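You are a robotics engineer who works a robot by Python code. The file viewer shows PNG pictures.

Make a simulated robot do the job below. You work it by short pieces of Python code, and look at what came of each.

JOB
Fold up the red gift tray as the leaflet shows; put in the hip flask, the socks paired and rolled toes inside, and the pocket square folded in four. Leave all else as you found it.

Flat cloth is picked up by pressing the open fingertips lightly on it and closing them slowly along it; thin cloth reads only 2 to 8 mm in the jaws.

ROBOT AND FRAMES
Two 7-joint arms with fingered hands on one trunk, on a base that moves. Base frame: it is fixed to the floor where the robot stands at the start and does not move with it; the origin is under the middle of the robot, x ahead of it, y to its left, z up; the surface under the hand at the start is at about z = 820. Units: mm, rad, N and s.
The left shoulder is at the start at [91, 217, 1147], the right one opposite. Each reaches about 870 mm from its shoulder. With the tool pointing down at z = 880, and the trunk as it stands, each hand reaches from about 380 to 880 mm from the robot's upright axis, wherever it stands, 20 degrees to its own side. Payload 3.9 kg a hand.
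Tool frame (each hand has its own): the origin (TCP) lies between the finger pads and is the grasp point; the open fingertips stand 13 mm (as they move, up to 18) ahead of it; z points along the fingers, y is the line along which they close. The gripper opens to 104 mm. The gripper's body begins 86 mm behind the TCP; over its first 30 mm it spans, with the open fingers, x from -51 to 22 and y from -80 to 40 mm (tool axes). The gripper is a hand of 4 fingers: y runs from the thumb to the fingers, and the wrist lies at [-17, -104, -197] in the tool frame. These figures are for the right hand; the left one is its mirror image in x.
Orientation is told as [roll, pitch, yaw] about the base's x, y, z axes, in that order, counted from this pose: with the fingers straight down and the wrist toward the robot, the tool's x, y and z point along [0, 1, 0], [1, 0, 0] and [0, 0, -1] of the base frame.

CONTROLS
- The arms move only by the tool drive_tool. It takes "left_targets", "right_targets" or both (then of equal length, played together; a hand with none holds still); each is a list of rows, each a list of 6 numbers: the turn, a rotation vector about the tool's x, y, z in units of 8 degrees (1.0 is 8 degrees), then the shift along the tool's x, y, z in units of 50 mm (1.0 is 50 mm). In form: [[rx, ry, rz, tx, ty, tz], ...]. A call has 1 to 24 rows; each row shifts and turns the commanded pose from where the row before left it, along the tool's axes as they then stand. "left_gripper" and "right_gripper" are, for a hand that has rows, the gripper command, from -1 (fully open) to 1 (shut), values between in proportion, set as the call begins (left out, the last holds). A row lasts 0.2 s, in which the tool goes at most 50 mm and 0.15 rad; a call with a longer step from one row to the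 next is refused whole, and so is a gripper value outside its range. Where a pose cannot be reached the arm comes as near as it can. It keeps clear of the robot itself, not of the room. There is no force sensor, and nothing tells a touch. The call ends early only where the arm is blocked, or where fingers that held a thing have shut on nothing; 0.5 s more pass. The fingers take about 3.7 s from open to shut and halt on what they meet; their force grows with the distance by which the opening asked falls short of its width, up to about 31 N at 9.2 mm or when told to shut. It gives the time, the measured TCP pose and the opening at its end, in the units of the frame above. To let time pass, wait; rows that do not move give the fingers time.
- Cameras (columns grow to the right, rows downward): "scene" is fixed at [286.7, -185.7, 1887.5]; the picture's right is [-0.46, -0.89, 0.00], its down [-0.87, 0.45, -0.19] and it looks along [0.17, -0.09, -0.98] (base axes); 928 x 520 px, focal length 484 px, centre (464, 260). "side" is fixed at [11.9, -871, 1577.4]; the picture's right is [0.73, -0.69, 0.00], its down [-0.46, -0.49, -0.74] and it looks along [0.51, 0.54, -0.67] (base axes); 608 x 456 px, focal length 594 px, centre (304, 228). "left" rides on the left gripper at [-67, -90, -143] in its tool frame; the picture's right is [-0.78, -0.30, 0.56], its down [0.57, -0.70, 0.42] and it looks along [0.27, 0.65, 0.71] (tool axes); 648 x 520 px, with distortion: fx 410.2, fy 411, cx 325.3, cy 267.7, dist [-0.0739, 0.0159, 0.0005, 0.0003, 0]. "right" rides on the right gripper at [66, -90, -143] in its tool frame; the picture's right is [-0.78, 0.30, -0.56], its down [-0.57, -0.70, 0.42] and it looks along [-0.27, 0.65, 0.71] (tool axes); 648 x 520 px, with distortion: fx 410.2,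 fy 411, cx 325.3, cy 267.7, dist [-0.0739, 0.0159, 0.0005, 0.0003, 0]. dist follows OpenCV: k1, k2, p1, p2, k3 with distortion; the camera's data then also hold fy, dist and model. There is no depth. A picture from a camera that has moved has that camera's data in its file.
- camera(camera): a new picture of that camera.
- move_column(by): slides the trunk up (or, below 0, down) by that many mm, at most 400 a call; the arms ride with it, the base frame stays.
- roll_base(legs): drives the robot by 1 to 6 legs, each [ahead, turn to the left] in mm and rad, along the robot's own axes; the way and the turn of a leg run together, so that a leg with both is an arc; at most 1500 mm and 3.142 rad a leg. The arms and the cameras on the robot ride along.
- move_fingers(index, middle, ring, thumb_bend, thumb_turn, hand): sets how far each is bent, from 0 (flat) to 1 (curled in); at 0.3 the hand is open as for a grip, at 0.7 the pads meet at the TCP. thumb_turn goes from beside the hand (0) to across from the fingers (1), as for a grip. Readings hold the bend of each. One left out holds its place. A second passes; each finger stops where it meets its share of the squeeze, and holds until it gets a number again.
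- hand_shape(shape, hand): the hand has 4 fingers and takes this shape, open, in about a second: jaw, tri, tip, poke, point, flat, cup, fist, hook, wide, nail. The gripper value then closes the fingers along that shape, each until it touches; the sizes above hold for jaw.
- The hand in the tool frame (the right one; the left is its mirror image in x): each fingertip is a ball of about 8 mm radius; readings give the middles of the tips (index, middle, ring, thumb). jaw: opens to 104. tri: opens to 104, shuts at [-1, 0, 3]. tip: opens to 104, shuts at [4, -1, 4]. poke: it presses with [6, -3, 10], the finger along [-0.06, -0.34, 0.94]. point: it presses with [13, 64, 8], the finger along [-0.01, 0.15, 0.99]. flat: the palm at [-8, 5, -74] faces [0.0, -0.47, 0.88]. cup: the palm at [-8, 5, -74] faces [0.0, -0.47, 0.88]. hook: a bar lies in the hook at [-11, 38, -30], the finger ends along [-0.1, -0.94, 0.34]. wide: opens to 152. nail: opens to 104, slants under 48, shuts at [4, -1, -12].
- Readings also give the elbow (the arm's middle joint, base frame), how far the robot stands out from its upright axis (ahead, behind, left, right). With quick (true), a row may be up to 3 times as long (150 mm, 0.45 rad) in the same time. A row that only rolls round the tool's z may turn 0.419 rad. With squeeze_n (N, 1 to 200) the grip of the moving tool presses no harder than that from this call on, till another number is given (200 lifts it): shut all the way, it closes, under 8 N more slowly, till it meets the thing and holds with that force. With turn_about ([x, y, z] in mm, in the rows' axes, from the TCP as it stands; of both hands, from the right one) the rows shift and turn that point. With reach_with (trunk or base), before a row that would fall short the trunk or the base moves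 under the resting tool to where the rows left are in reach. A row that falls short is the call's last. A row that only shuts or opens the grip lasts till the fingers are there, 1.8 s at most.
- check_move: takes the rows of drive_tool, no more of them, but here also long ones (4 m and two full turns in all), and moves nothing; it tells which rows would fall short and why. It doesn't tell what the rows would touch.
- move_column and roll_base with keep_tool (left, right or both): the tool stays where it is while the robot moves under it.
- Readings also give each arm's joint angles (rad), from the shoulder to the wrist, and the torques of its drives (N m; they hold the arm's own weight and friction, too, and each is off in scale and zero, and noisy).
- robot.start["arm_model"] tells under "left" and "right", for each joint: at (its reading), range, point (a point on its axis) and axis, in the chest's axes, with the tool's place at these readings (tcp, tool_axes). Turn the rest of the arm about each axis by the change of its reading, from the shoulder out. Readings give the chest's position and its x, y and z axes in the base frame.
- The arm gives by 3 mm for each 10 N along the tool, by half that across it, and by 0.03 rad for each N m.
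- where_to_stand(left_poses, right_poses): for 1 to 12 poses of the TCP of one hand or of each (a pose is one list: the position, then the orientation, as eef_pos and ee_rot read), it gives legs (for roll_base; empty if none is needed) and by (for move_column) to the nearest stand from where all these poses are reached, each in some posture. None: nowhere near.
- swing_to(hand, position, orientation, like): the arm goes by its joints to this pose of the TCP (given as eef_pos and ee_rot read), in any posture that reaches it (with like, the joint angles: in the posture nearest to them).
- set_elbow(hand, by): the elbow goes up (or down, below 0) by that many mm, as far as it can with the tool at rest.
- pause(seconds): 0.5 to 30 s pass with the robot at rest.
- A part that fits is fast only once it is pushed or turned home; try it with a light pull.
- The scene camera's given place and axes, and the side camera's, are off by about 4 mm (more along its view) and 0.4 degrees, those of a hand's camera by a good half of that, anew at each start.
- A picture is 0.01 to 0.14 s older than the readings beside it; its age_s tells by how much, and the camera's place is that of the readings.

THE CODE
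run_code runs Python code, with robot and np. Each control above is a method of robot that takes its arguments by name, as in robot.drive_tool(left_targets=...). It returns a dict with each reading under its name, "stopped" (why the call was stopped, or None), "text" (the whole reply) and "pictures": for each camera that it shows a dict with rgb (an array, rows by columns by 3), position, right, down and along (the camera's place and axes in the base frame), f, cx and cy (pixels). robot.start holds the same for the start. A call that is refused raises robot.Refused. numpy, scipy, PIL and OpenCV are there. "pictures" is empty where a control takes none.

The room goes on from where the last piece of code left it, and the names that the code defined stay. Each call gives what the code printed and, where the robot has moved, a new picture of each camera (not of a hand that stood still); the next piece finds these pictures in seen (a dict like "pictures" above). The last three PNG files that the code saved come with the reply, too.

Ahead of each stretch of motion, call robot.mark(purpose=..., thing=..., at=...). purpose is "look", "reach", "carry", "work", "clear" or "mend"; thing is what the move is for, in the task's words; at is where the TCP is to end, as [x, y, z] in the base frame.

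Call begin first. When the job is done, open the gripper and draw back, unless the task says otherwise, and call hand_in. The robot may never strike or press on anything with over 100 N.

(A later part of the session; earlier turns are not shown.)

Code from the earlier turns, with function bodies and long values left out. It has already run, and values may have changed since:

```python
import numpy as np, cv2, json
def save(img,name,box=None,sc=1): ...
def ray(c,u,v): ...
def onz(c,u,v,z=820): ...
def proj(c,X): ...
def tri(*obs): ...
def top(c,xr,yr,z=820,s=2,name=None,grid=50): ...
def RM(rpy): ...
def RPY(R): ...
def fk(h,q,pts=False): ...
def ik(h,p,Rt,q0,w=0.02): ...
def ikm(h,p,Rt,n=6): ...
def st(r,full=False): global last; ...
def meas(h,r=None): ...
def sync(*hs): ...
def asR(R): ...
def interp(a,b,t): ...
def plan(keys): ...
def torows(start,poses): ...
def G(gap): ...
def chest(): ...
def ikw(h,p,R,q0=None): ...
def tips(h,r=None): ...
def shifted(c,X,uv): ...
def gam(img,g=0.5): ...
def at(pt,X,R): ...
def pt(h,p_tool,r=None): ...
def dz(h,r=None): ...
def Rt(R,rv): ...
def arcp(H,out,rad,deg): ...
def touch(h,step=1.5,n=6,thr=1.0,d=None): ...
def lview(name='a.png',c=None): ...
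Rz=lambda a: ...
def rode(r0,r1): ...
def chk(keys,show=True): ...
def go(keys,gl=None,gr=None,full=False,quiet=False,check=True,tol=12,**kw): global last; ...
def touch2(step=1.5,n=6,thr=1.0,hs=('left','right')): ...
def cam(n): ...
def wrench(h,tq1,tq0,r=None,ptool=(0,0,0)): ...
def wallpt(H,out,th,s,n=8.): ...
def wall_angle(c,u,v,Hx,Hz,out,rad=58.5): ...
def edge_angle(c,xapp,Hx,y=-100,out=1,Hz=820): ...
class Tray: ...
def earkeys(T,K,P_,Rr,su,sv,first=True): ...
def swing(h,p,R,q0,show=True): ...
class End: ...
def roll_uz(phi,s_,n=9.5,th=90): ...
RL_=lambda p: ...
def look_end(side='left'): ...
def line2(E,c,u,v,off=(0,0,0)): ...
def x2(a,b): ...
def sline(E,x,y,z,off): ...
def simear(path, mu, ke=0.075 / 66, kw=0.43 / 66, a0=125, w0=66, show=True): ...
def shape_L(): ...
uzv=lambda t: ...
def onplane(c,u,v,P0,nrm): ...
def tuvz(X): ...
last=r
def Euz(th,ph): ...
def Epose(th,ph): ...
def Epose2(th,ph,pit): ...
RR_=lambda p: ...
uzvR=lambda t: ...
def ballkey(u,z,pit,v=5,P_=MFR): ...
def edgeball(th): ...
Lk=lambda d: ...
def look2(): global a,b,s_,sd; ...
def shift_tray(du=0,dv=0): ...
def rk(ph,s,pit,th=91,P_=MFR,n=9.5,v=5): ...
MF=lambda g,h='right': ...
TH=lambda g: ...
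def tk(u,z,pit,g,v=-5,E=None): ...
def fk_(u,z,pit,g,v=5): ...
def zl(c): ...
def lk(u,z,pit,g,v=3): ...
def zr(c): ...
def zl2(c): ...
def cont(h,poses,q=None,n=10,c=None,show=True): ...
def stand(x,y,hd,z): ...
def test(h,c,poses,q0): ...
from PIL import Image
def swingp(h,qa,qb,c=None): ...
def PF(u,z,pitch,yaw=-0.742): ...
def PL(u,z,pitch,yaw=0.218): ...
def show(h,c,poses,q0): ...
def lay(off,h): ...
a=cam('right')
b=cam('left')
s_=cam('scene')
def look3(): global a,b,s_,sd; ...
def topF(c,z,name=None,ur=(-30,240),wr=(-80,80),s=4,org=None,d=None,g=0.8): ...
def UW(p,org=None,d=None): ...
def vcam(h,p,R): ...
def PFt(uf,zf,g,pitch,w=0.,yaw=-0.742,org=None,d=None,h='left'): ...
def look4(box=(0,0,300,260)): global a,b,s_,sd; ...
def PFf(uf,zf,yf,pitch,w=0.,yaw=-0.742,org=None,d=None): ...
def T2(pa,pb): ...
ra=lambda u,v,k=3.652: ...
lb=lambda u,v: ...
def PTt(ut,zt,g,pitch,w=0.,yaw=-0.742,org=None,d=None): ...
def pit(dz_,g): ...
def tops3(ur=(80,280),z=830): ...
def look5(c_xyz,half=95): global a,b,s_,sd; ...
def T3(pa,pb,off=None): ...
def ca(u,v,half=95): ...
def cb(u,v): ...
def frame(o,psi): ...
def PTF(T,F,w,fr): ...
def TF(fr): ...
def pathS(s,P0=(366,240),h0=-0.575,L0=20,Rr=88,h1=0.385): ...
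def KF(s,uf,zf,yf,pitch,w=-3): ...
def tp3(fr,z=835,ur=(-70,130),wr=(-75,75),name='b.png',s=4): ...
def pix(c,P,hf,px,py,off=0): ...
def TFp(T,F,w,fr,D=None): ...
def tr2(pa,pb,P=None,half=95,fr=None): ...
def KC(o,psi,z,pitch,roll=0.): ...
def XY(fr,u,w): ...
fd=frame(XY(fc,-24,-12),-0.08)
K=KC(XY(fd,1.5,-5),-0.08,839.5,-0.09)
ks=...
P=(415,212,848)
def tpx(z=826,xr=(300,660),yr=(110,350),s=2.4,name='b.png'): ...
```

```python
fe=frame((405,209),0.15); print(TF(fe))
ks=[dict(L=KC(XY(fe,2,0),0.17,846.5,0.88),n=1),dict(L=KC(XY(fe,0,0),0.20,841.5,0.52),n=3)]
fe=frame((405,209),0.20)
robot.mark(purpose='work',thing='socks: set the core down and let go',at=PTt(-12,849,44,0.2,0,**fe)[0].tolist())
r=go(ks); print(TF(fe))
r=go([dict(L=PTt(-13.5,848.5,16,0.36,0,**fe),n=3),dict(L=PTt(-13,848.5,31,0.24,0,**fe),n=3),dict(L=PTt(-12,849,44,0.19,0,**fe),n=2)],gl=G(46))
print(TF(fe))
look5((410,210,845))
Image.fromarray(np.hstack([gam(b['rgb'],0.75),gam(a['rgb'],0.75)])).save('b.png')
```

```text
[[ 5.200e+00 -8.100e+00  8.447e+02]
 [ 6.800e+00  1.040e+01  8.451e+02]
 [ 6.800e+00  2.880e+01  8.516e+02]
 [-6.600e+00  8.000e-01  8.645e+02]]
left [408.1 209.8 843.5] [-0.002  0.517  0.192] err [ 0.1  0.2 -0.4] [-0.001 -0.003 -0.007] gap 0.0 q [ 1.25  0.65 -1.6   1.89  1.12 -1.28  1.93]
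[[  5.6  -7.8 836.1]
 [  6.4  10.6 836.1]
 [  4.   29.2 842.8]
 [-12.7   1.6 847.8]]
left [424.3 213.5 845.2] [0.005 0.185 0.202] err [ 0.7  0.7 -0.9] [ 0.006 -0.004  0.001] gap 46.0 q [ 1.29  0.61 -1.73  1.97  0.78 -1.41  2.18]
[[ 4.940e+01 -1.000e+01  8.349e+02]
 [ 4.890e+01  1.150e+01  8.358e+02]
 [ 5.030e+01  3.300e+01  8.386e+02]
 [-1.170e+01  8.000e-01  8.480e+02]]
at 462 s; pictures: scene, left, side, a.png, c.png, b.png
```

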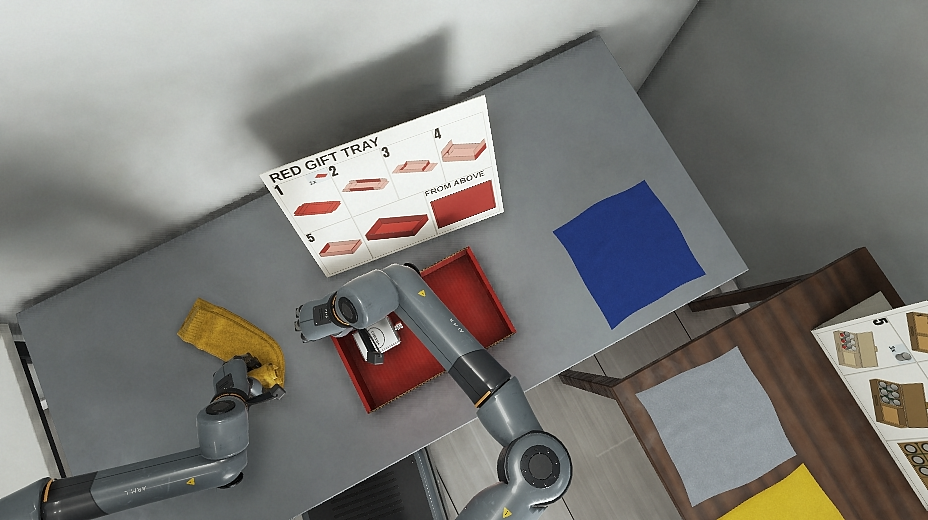

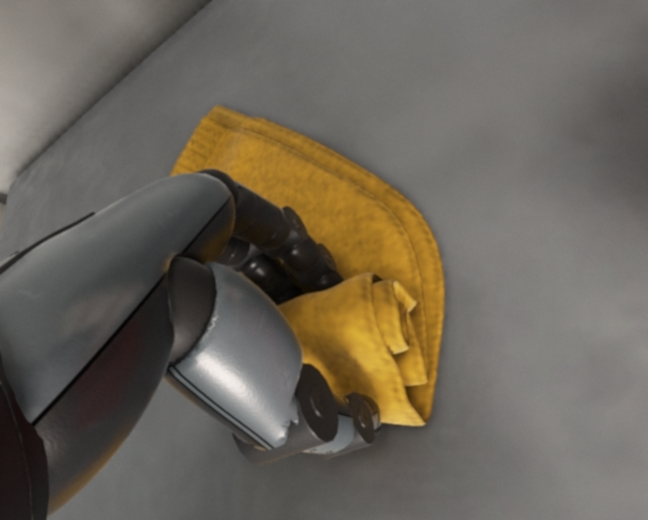

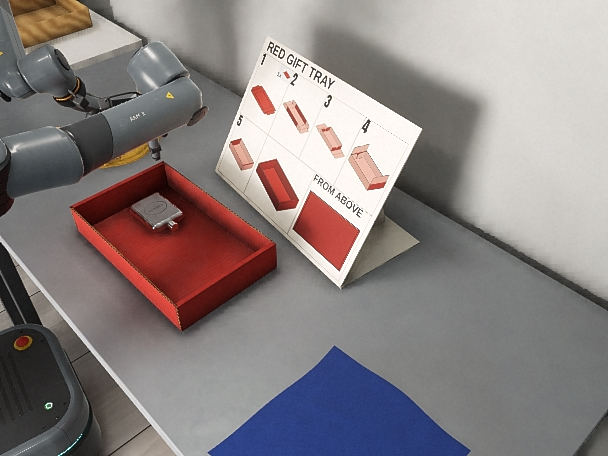

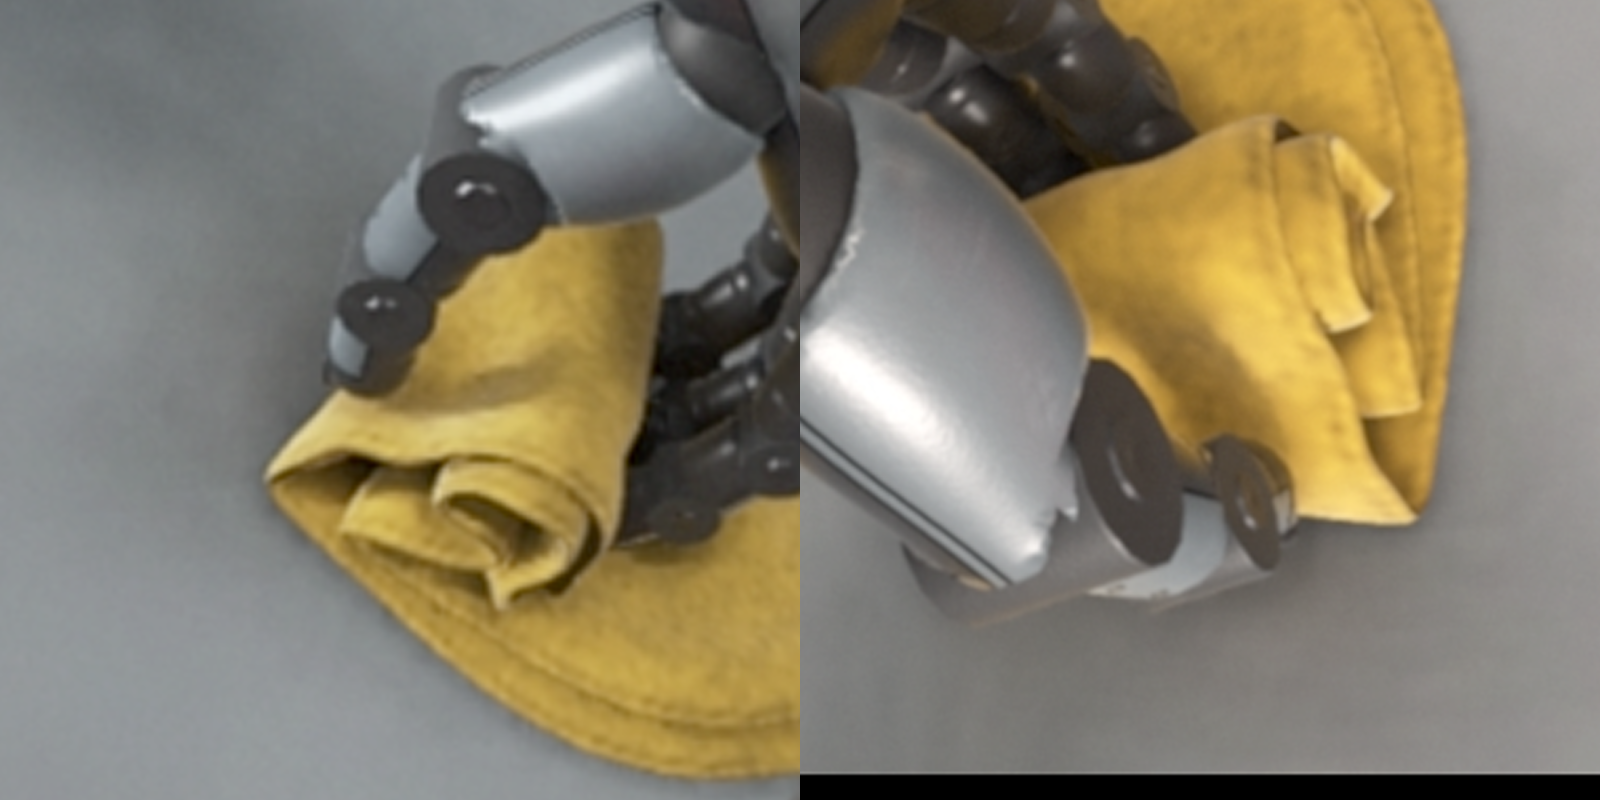

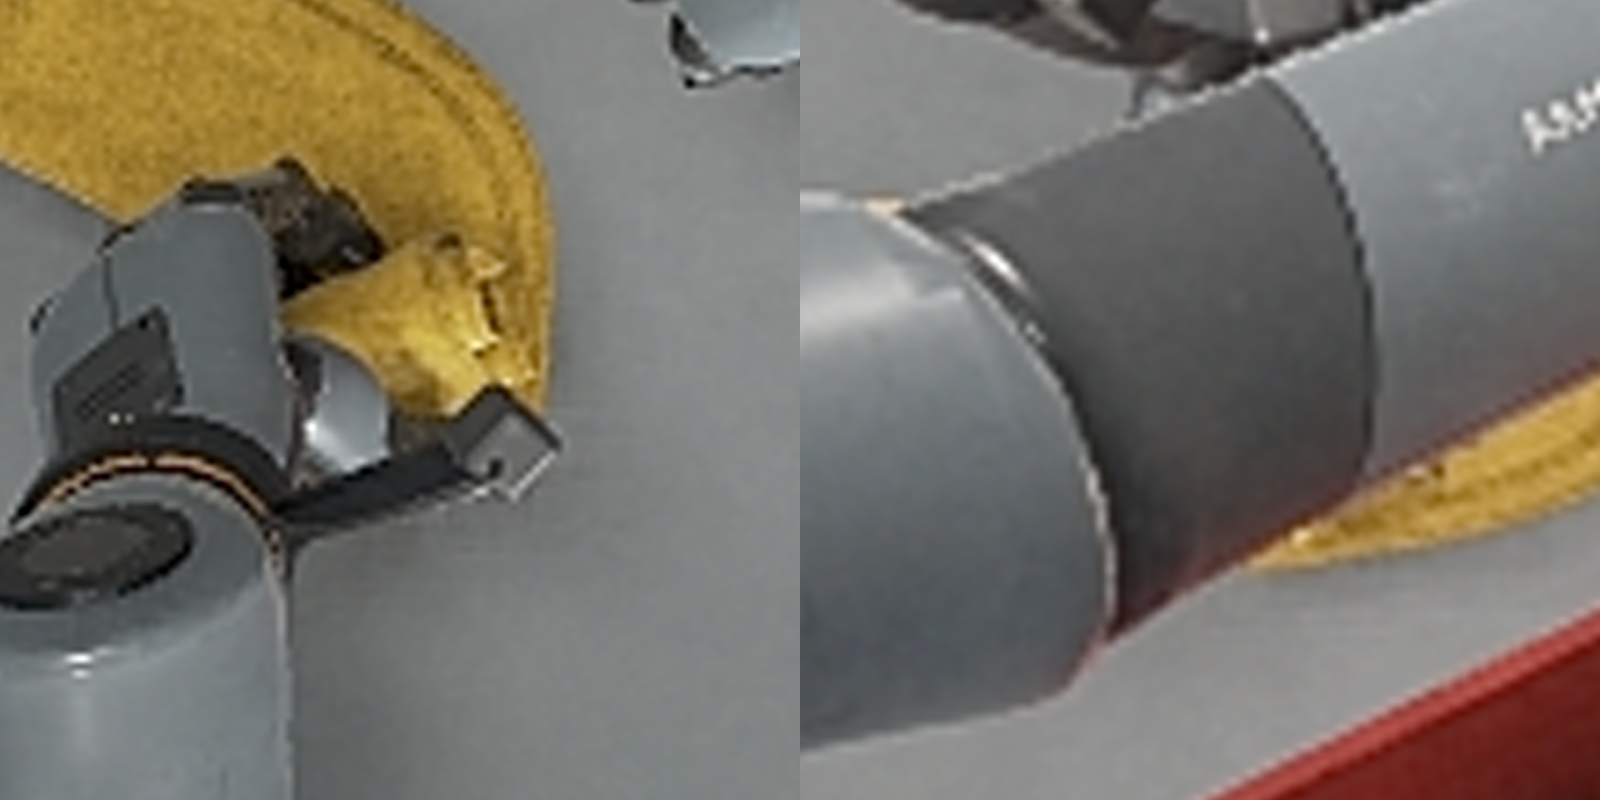

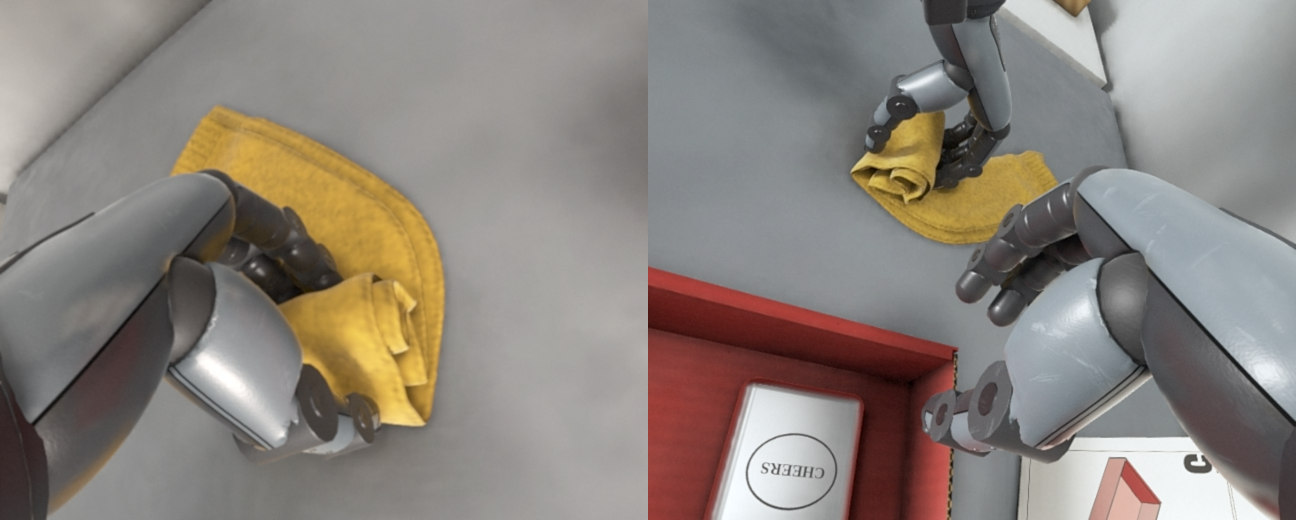

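```python
tpx(xr=(340,700),yr=(120,400),s=2.1)
P=(410,210,845)
print('rear corner A',tr2((268,482),(1418,520),P,fr=fe))
print('B crest',tr2((435,500),(1370,320),P,fr=fe))
print('B rear',tr2((343,532),(1420,410),P,fr=fe))
print('B toe',tr2((502,607),(1390,197),P,fr=fe))
Image.fromarray(topF(s_,830,org=np.array([14,3,0.]),d=np.array([1.,0,0]),ur=(440,680),wr=(160,400),s=4)).save('c.png')
```

```text
rear corner A (array([-21.8, -20.8, 835.9]), [3.3, 3.3])
B crest (array([  1.9, -34. , 857.7]), [3.9, 3.9])
B rear (array([ -8. , -29.4, 837.2]), [3.9, 3.9])
B toe (array([ 21.8, -42.5, 841.8]), [4.7, 4.7])
at 462 s; pictures: b.png, c.png
```

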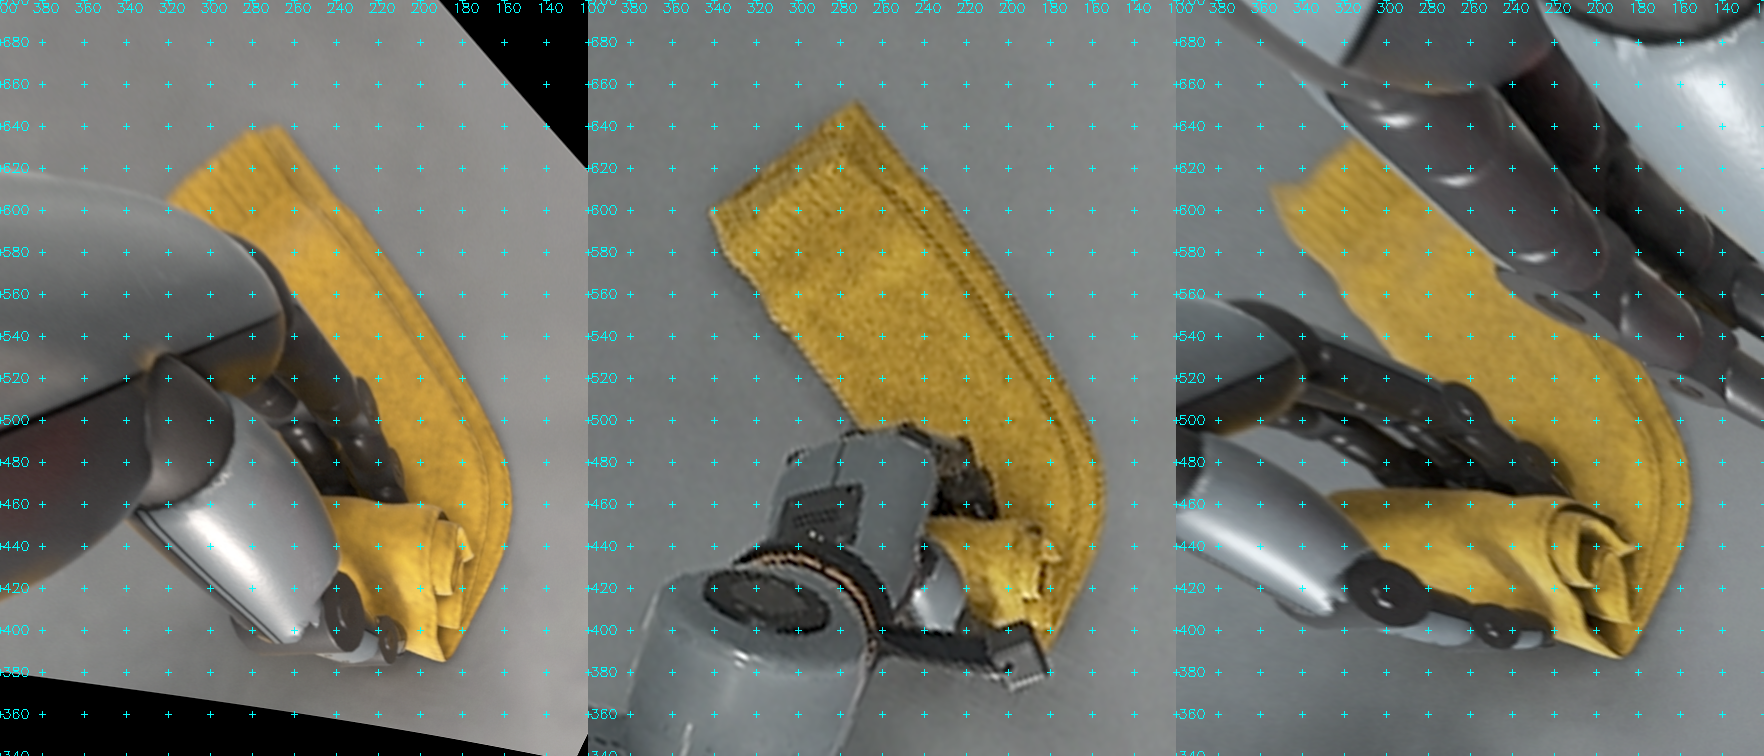

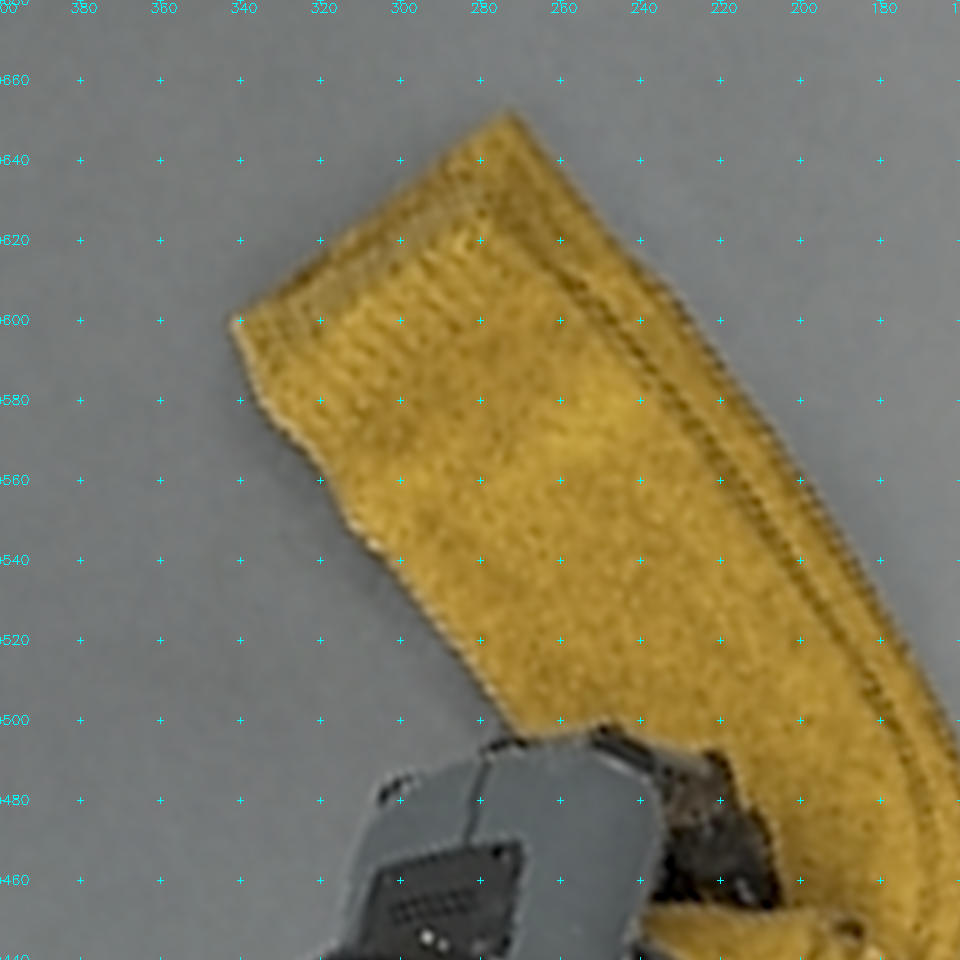

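```python
fq=frame((619,306),0.62)
K1=PFt(54,839,46,0.42,0,**fe)
K2=PFt(72,843,46,0.55,2,**fe)
K3=PFt(-75,866,46,0.32,-8,**fq)
K4=TFp((-50,848),(12,843),-8,fq,62)
robot.mark(purpose='reach',thing='socks: cuffs',at=TFp((-50,834),(12,829),-8,fq,62)[0].tolist())
r=go([dict(L=K1,n=2),dict(L=K2,n=2),dict(L=K3,n=3),dict(L=K4,n=3)])
print(TF(fq))
look5((590,290,835))
tp3(fq,z=826,ur=(-260,40),wr=(-110,90),s=2.8)
```

```text
left [610.  288.7 849. ] [-0.002  0.061  0.616] err [ 0.9 -0.4 -0. ] [-0.002 -0.001 -0.004] gap 45.8 q [ 1.32  0.58 -1.7   1.46  0.91 -1.35  2.15]
[[ 13.1 -19.7 842.5]
 [ 12.7   1.9 843.2]
 [ 13.8  23.3 846. ]
 [-49.   -8.4 847.9]]
at 464 s; pictures: scene, left, side, a.png, c.png, b.png
```

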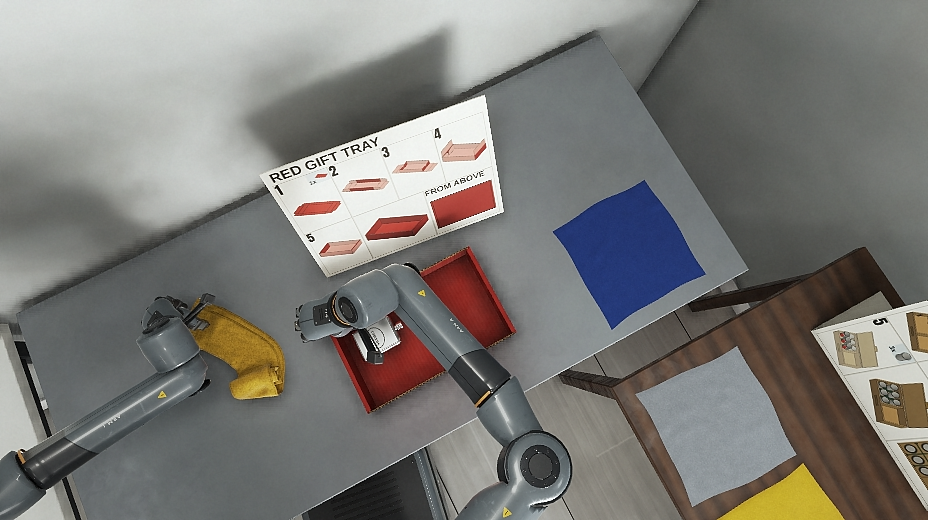

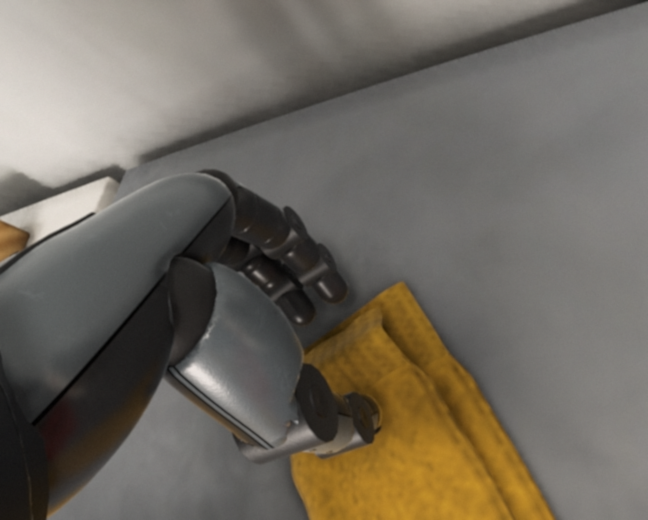

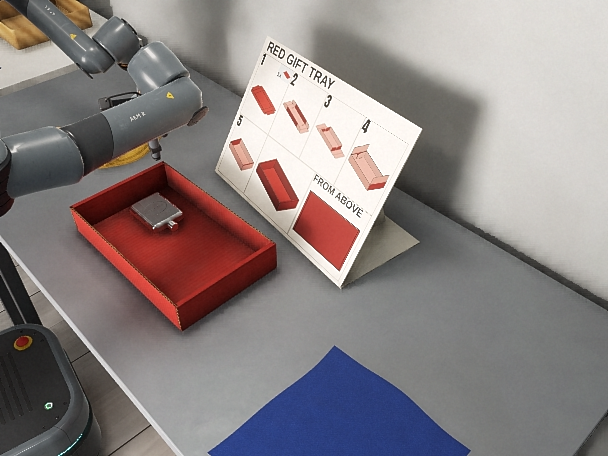

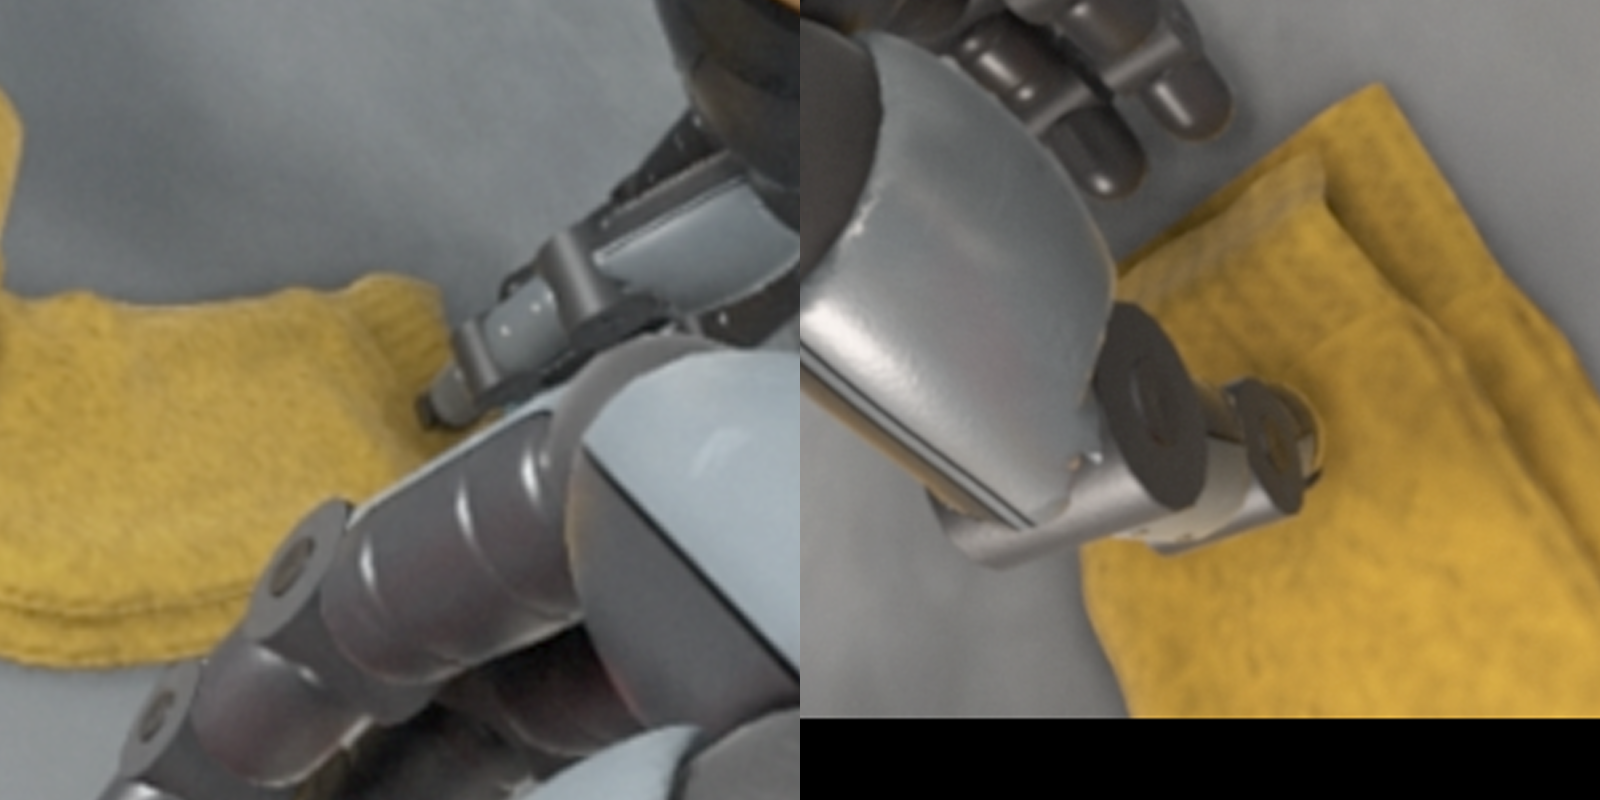

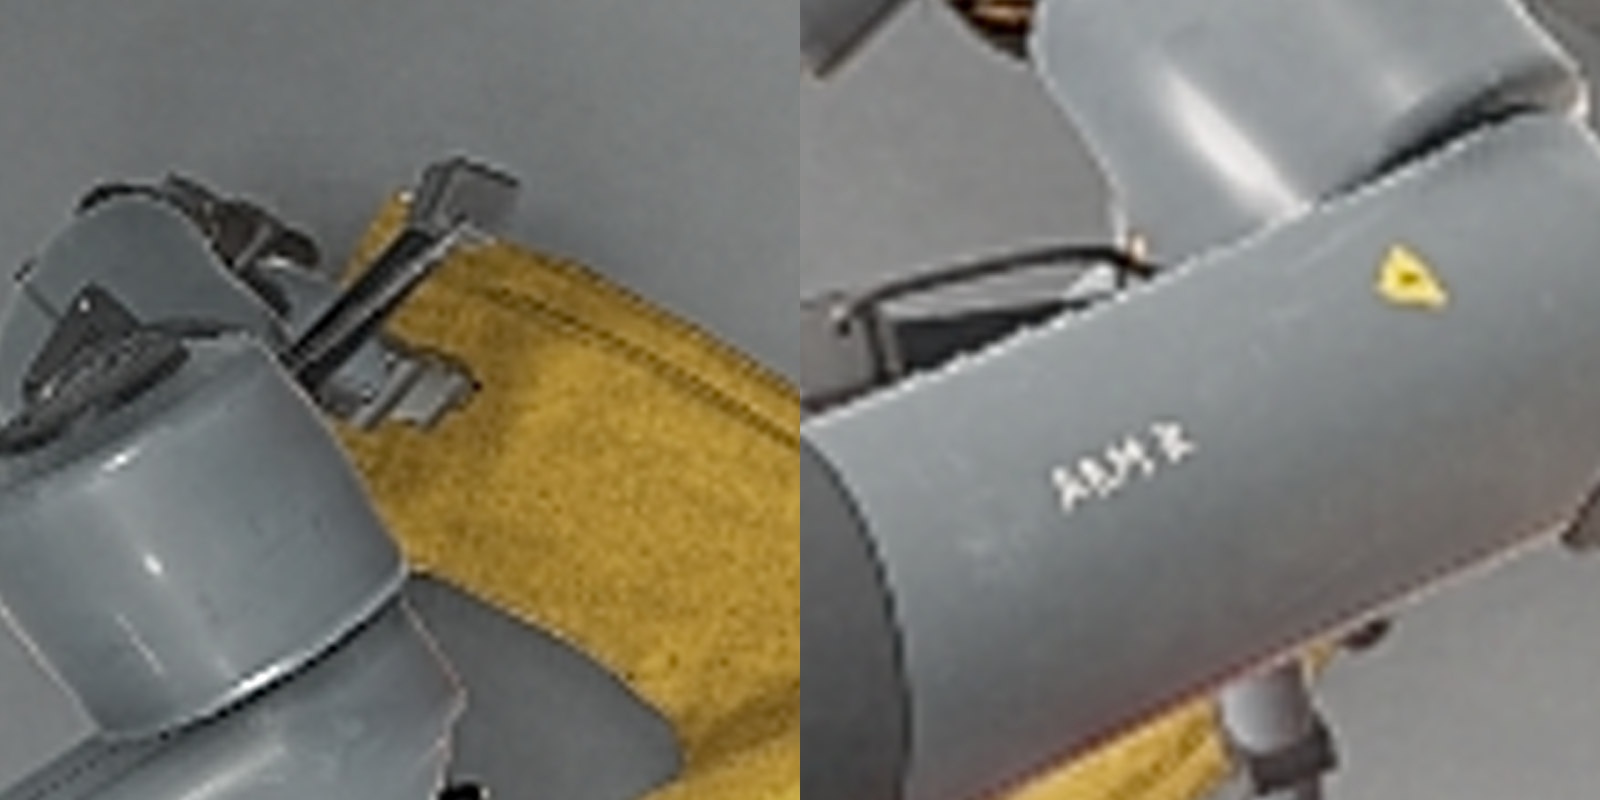

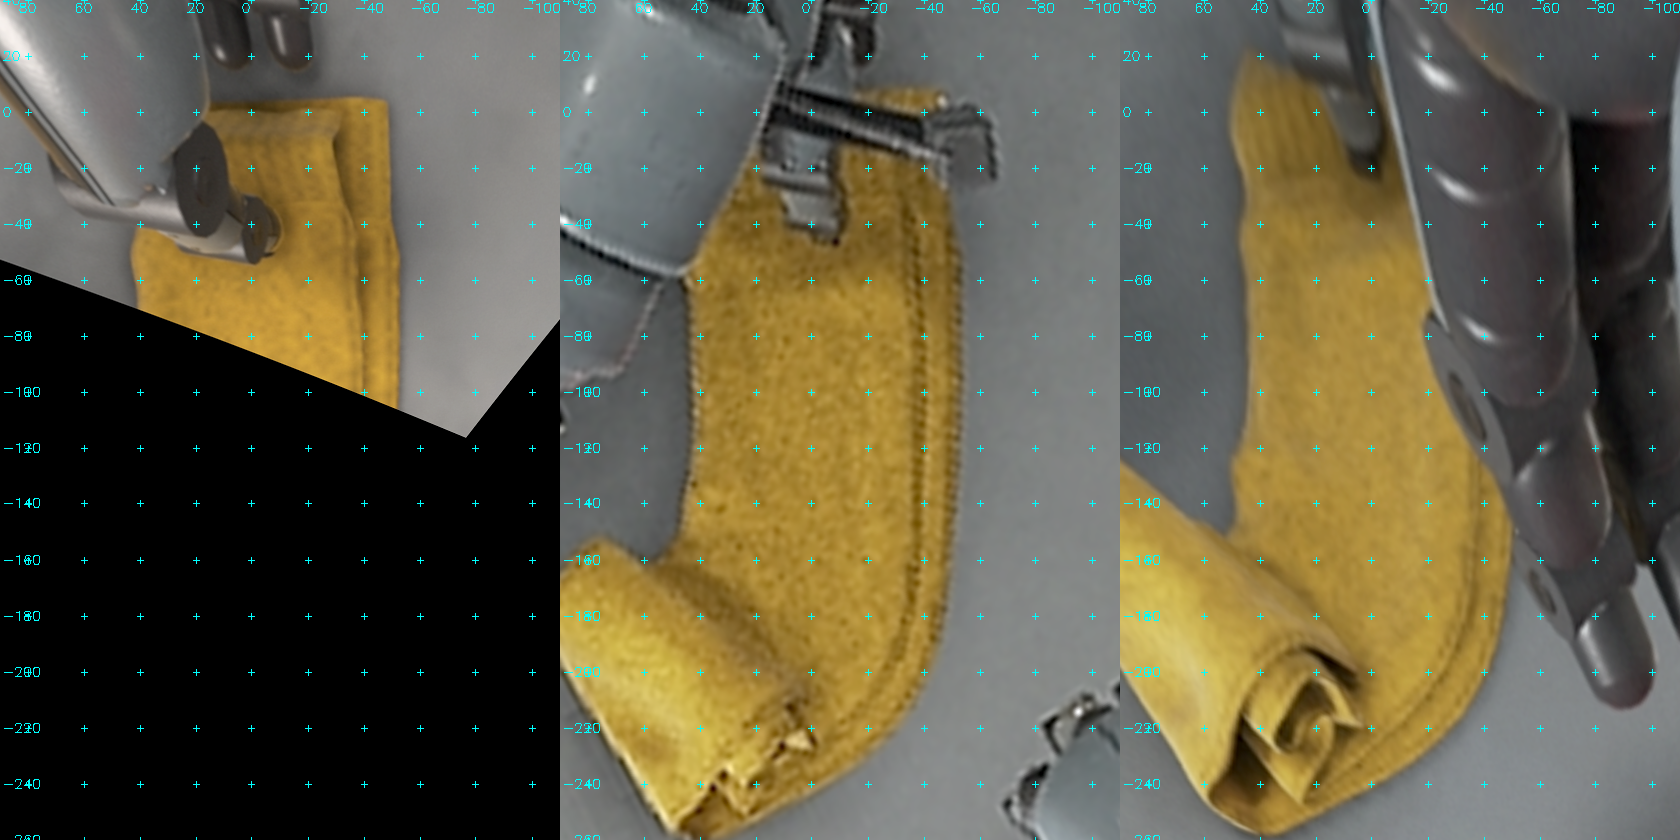

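```python
look5((420,222,842),half=75)
tpx(z=845,xr=(360,520),yr=(130,310),s=3.3)
f0=frame((0,0),0)
Image.fromarray(np.hstack([topF(s_,z+4,org=np.array([14,3,0.]),d=np.array([1.,0,0]),ur=(360,520),wr=(130,310),s=4) for z in (826,850)])).save('c.png')
```

```text
at 464 s; pictures: a.png, b.png, c.png
```

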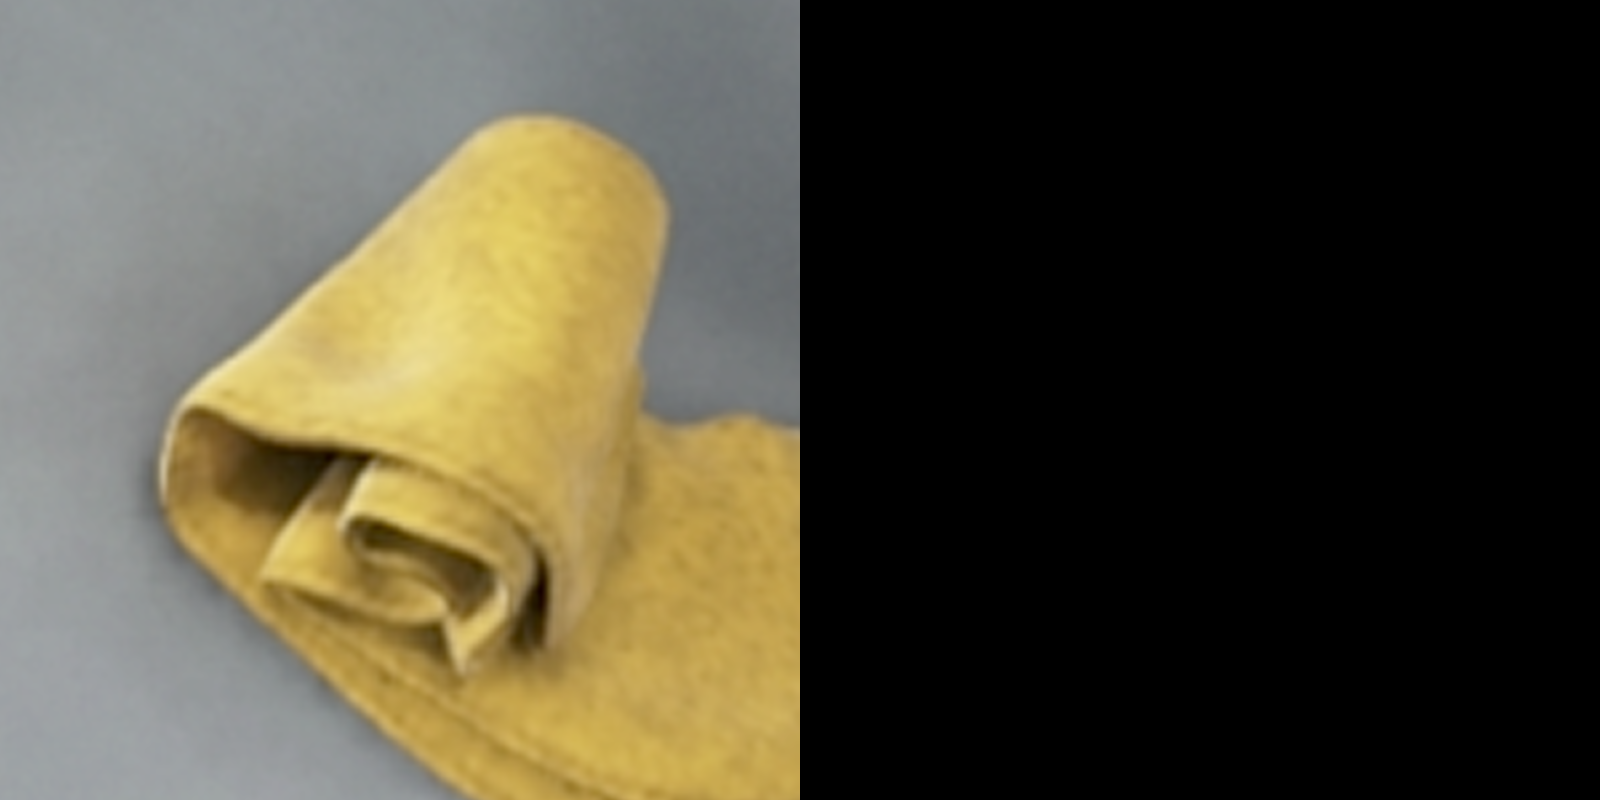

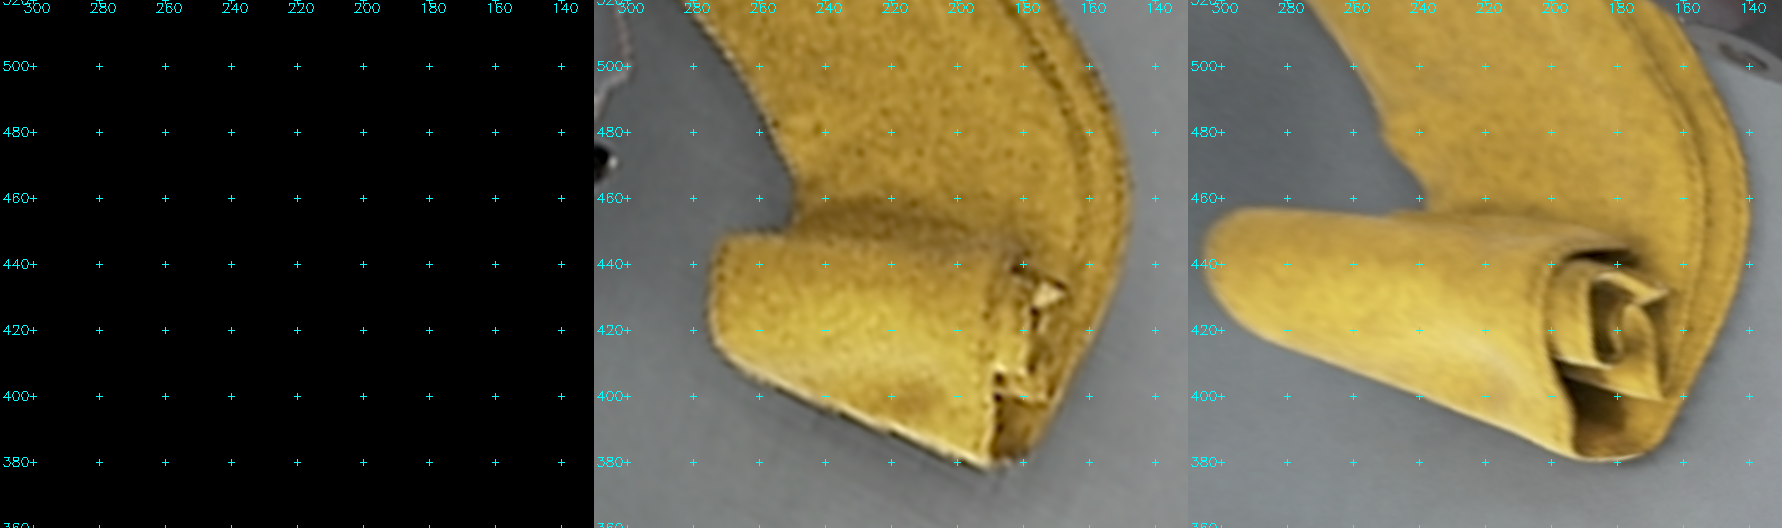

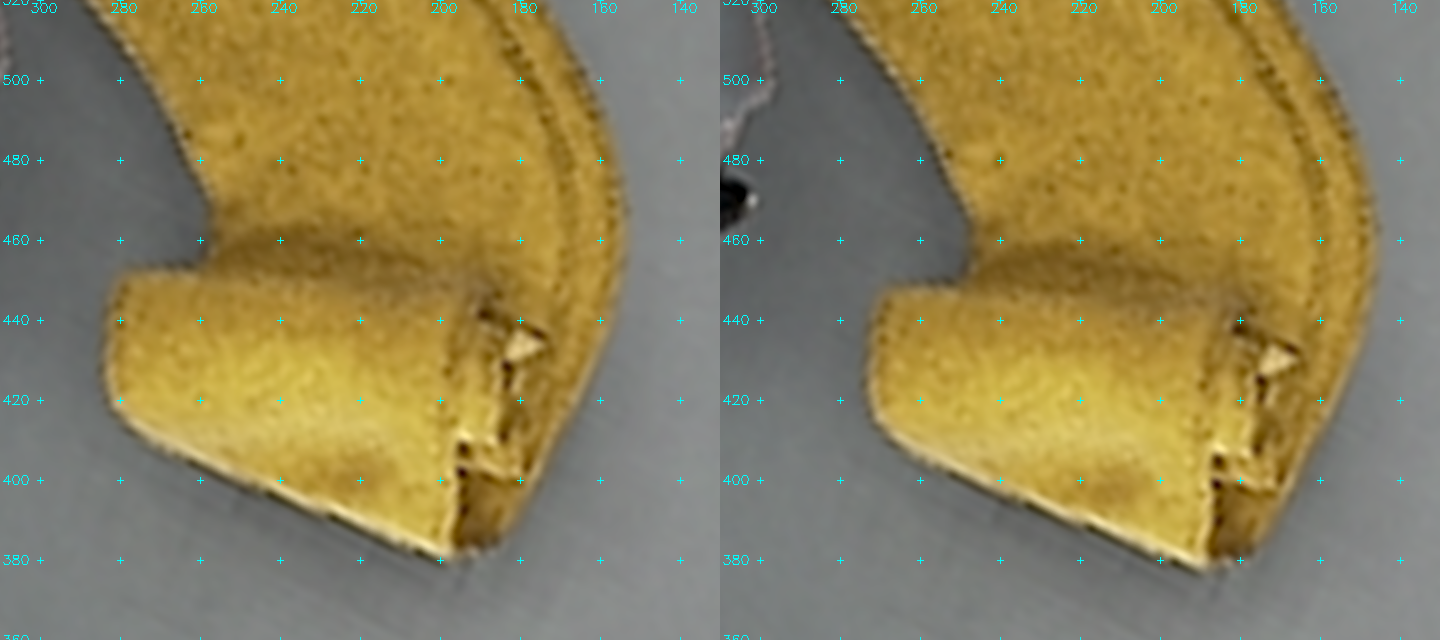

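```python
tq0=last['left_joint torques']
K=TFp((-49,835),(13,830.2),-6,fq,62)
r=go([dict(L=K,n=2)]); print(TF(fq),wrench('left',r['left_joint torques'],tq0))
r=touch('left',step=1.2,n=4,thr=1.0); print(TF(fq),wrench('left',r['left_joint torques'],tq0))
```

```text
left [609.8 291.7 836.6] [0.002 0.052 0.618] err [1.1 0.4 0.5] [ 0.005 -0.004 -0.002] gap 45.8 q [ 1.32  0.57 -1.73  1.44  0.91 -1.32  2.17]
[[ 14.7 -17.  830.4]
 [ 14.3   4.5 831.2]
 [ 15.4  26.  834. ]
 [-47.4  -6.  835.2]] (array([-0.8,  0.8,  1.6]), 1.16)
0 cmd [608.7 291.3 834.9] meas [609.9 291.4 835.1] err -0.3 df 0.0 F (array([ 0.7, -0.1, -1.1]), 0.4)
1 cmd [608.7 291.3 833.7] meas [610.2 291.4 833.8] err -0.4 df 0.0 F (array([ 0.5, -0.1, -0.8]), 0.5)
2 cmd [608.7 291.3 832.5] meas [609.5 291.7 833. ] err 0.0 df 0.0 F (array([ 1.6, -0.9, -0.9]), 1.24)
3 cmd [608.7 291.3 831.3] meas [609.6 291.6 832.8] err 1.0 df 0.5 F (array([ 1.9, -0.5,  0.5]), 1.08)
[[ 14.5 -17.  826.6]
 [ 14.1   4.6 827.4]
 [ 15.2  26.  830.2]
 [-47.4  -6.3 831.9]] (array([1.1, 0.3, 2.1]), 0.68)
at 467 s; pictures: scene, left, side
```

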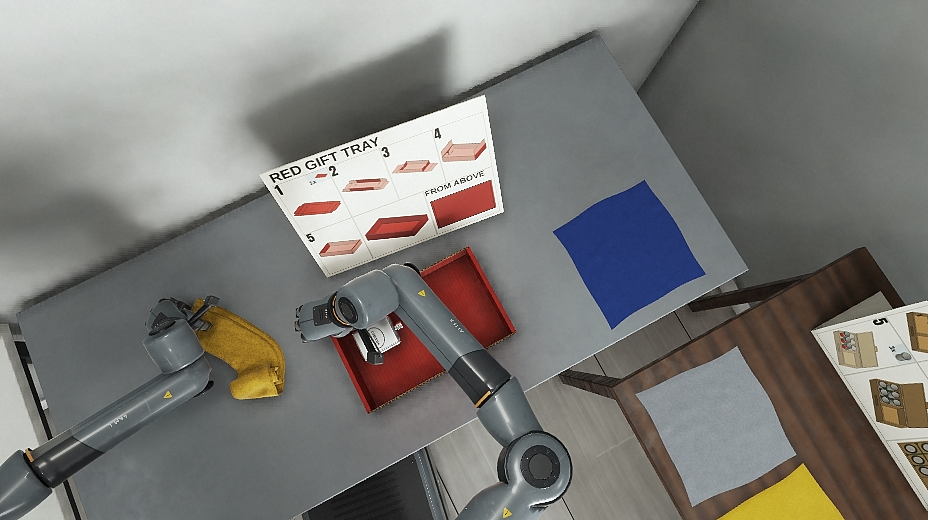

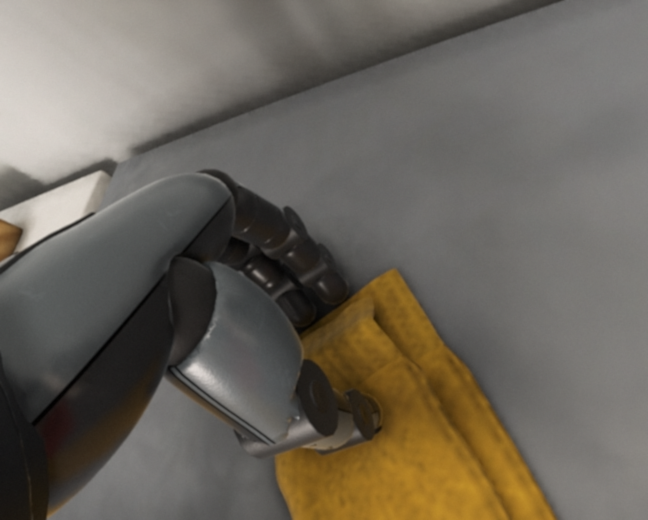

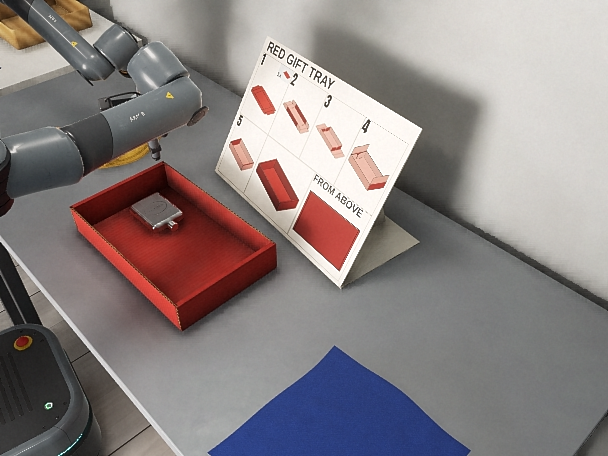

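```python
robot.mark(purpose='work',thing='socks: pinch both cuffs',at=PTt(-48,831,2,0.16,-6,**fq)[0].tolist())
ks=[dict(L=PTt(-48.5,830.4,44,0.055,-6,**fq),n=1),dict(L=PTt(-48.5,830.4,22,0.085,-6,**fq),n=4),dict(L=PTt(-48.5,830.8,2,0.14,-6,**fq),n=4),dict(L=PTt(-48.5,830.8,2,0.14,-6,**fq),n=1)]
r=go(ks,gl=1.0,squeeze_n=8,full=True); print(TF(fq))
look5((585,280,835))
```

```text
left [592.2 278.8 833.3] [-0.002  0.136  0.616] err [ 0.8 -0.1  0.9] [ 0.001 -0.004 -0.004] gap 0.0 q [ 1.3   0.58 -1.69  1.47  0.96 -1.32  2.14]
    bend [0.68, 0.7, 0.72, 0.7, 1.0] tips [[-7.3, 5.2, 5.3], [10.4, 5.9, 4.8], [28.5, 1.1, 1.4], [0.9, -13.0, 3.9]] tq [18.67, 3.88, 6.79, -0.49, -0.92, -0.39, 0.26]
[[-33.2 -13.9 827.4]
 [-32.4   3.8 827.7]
 [-36.6  21.9 831.7]
 [-51.   -5.6 831.2]]
at 470 s; pictures: scene, left, side, a.png, c.png
```

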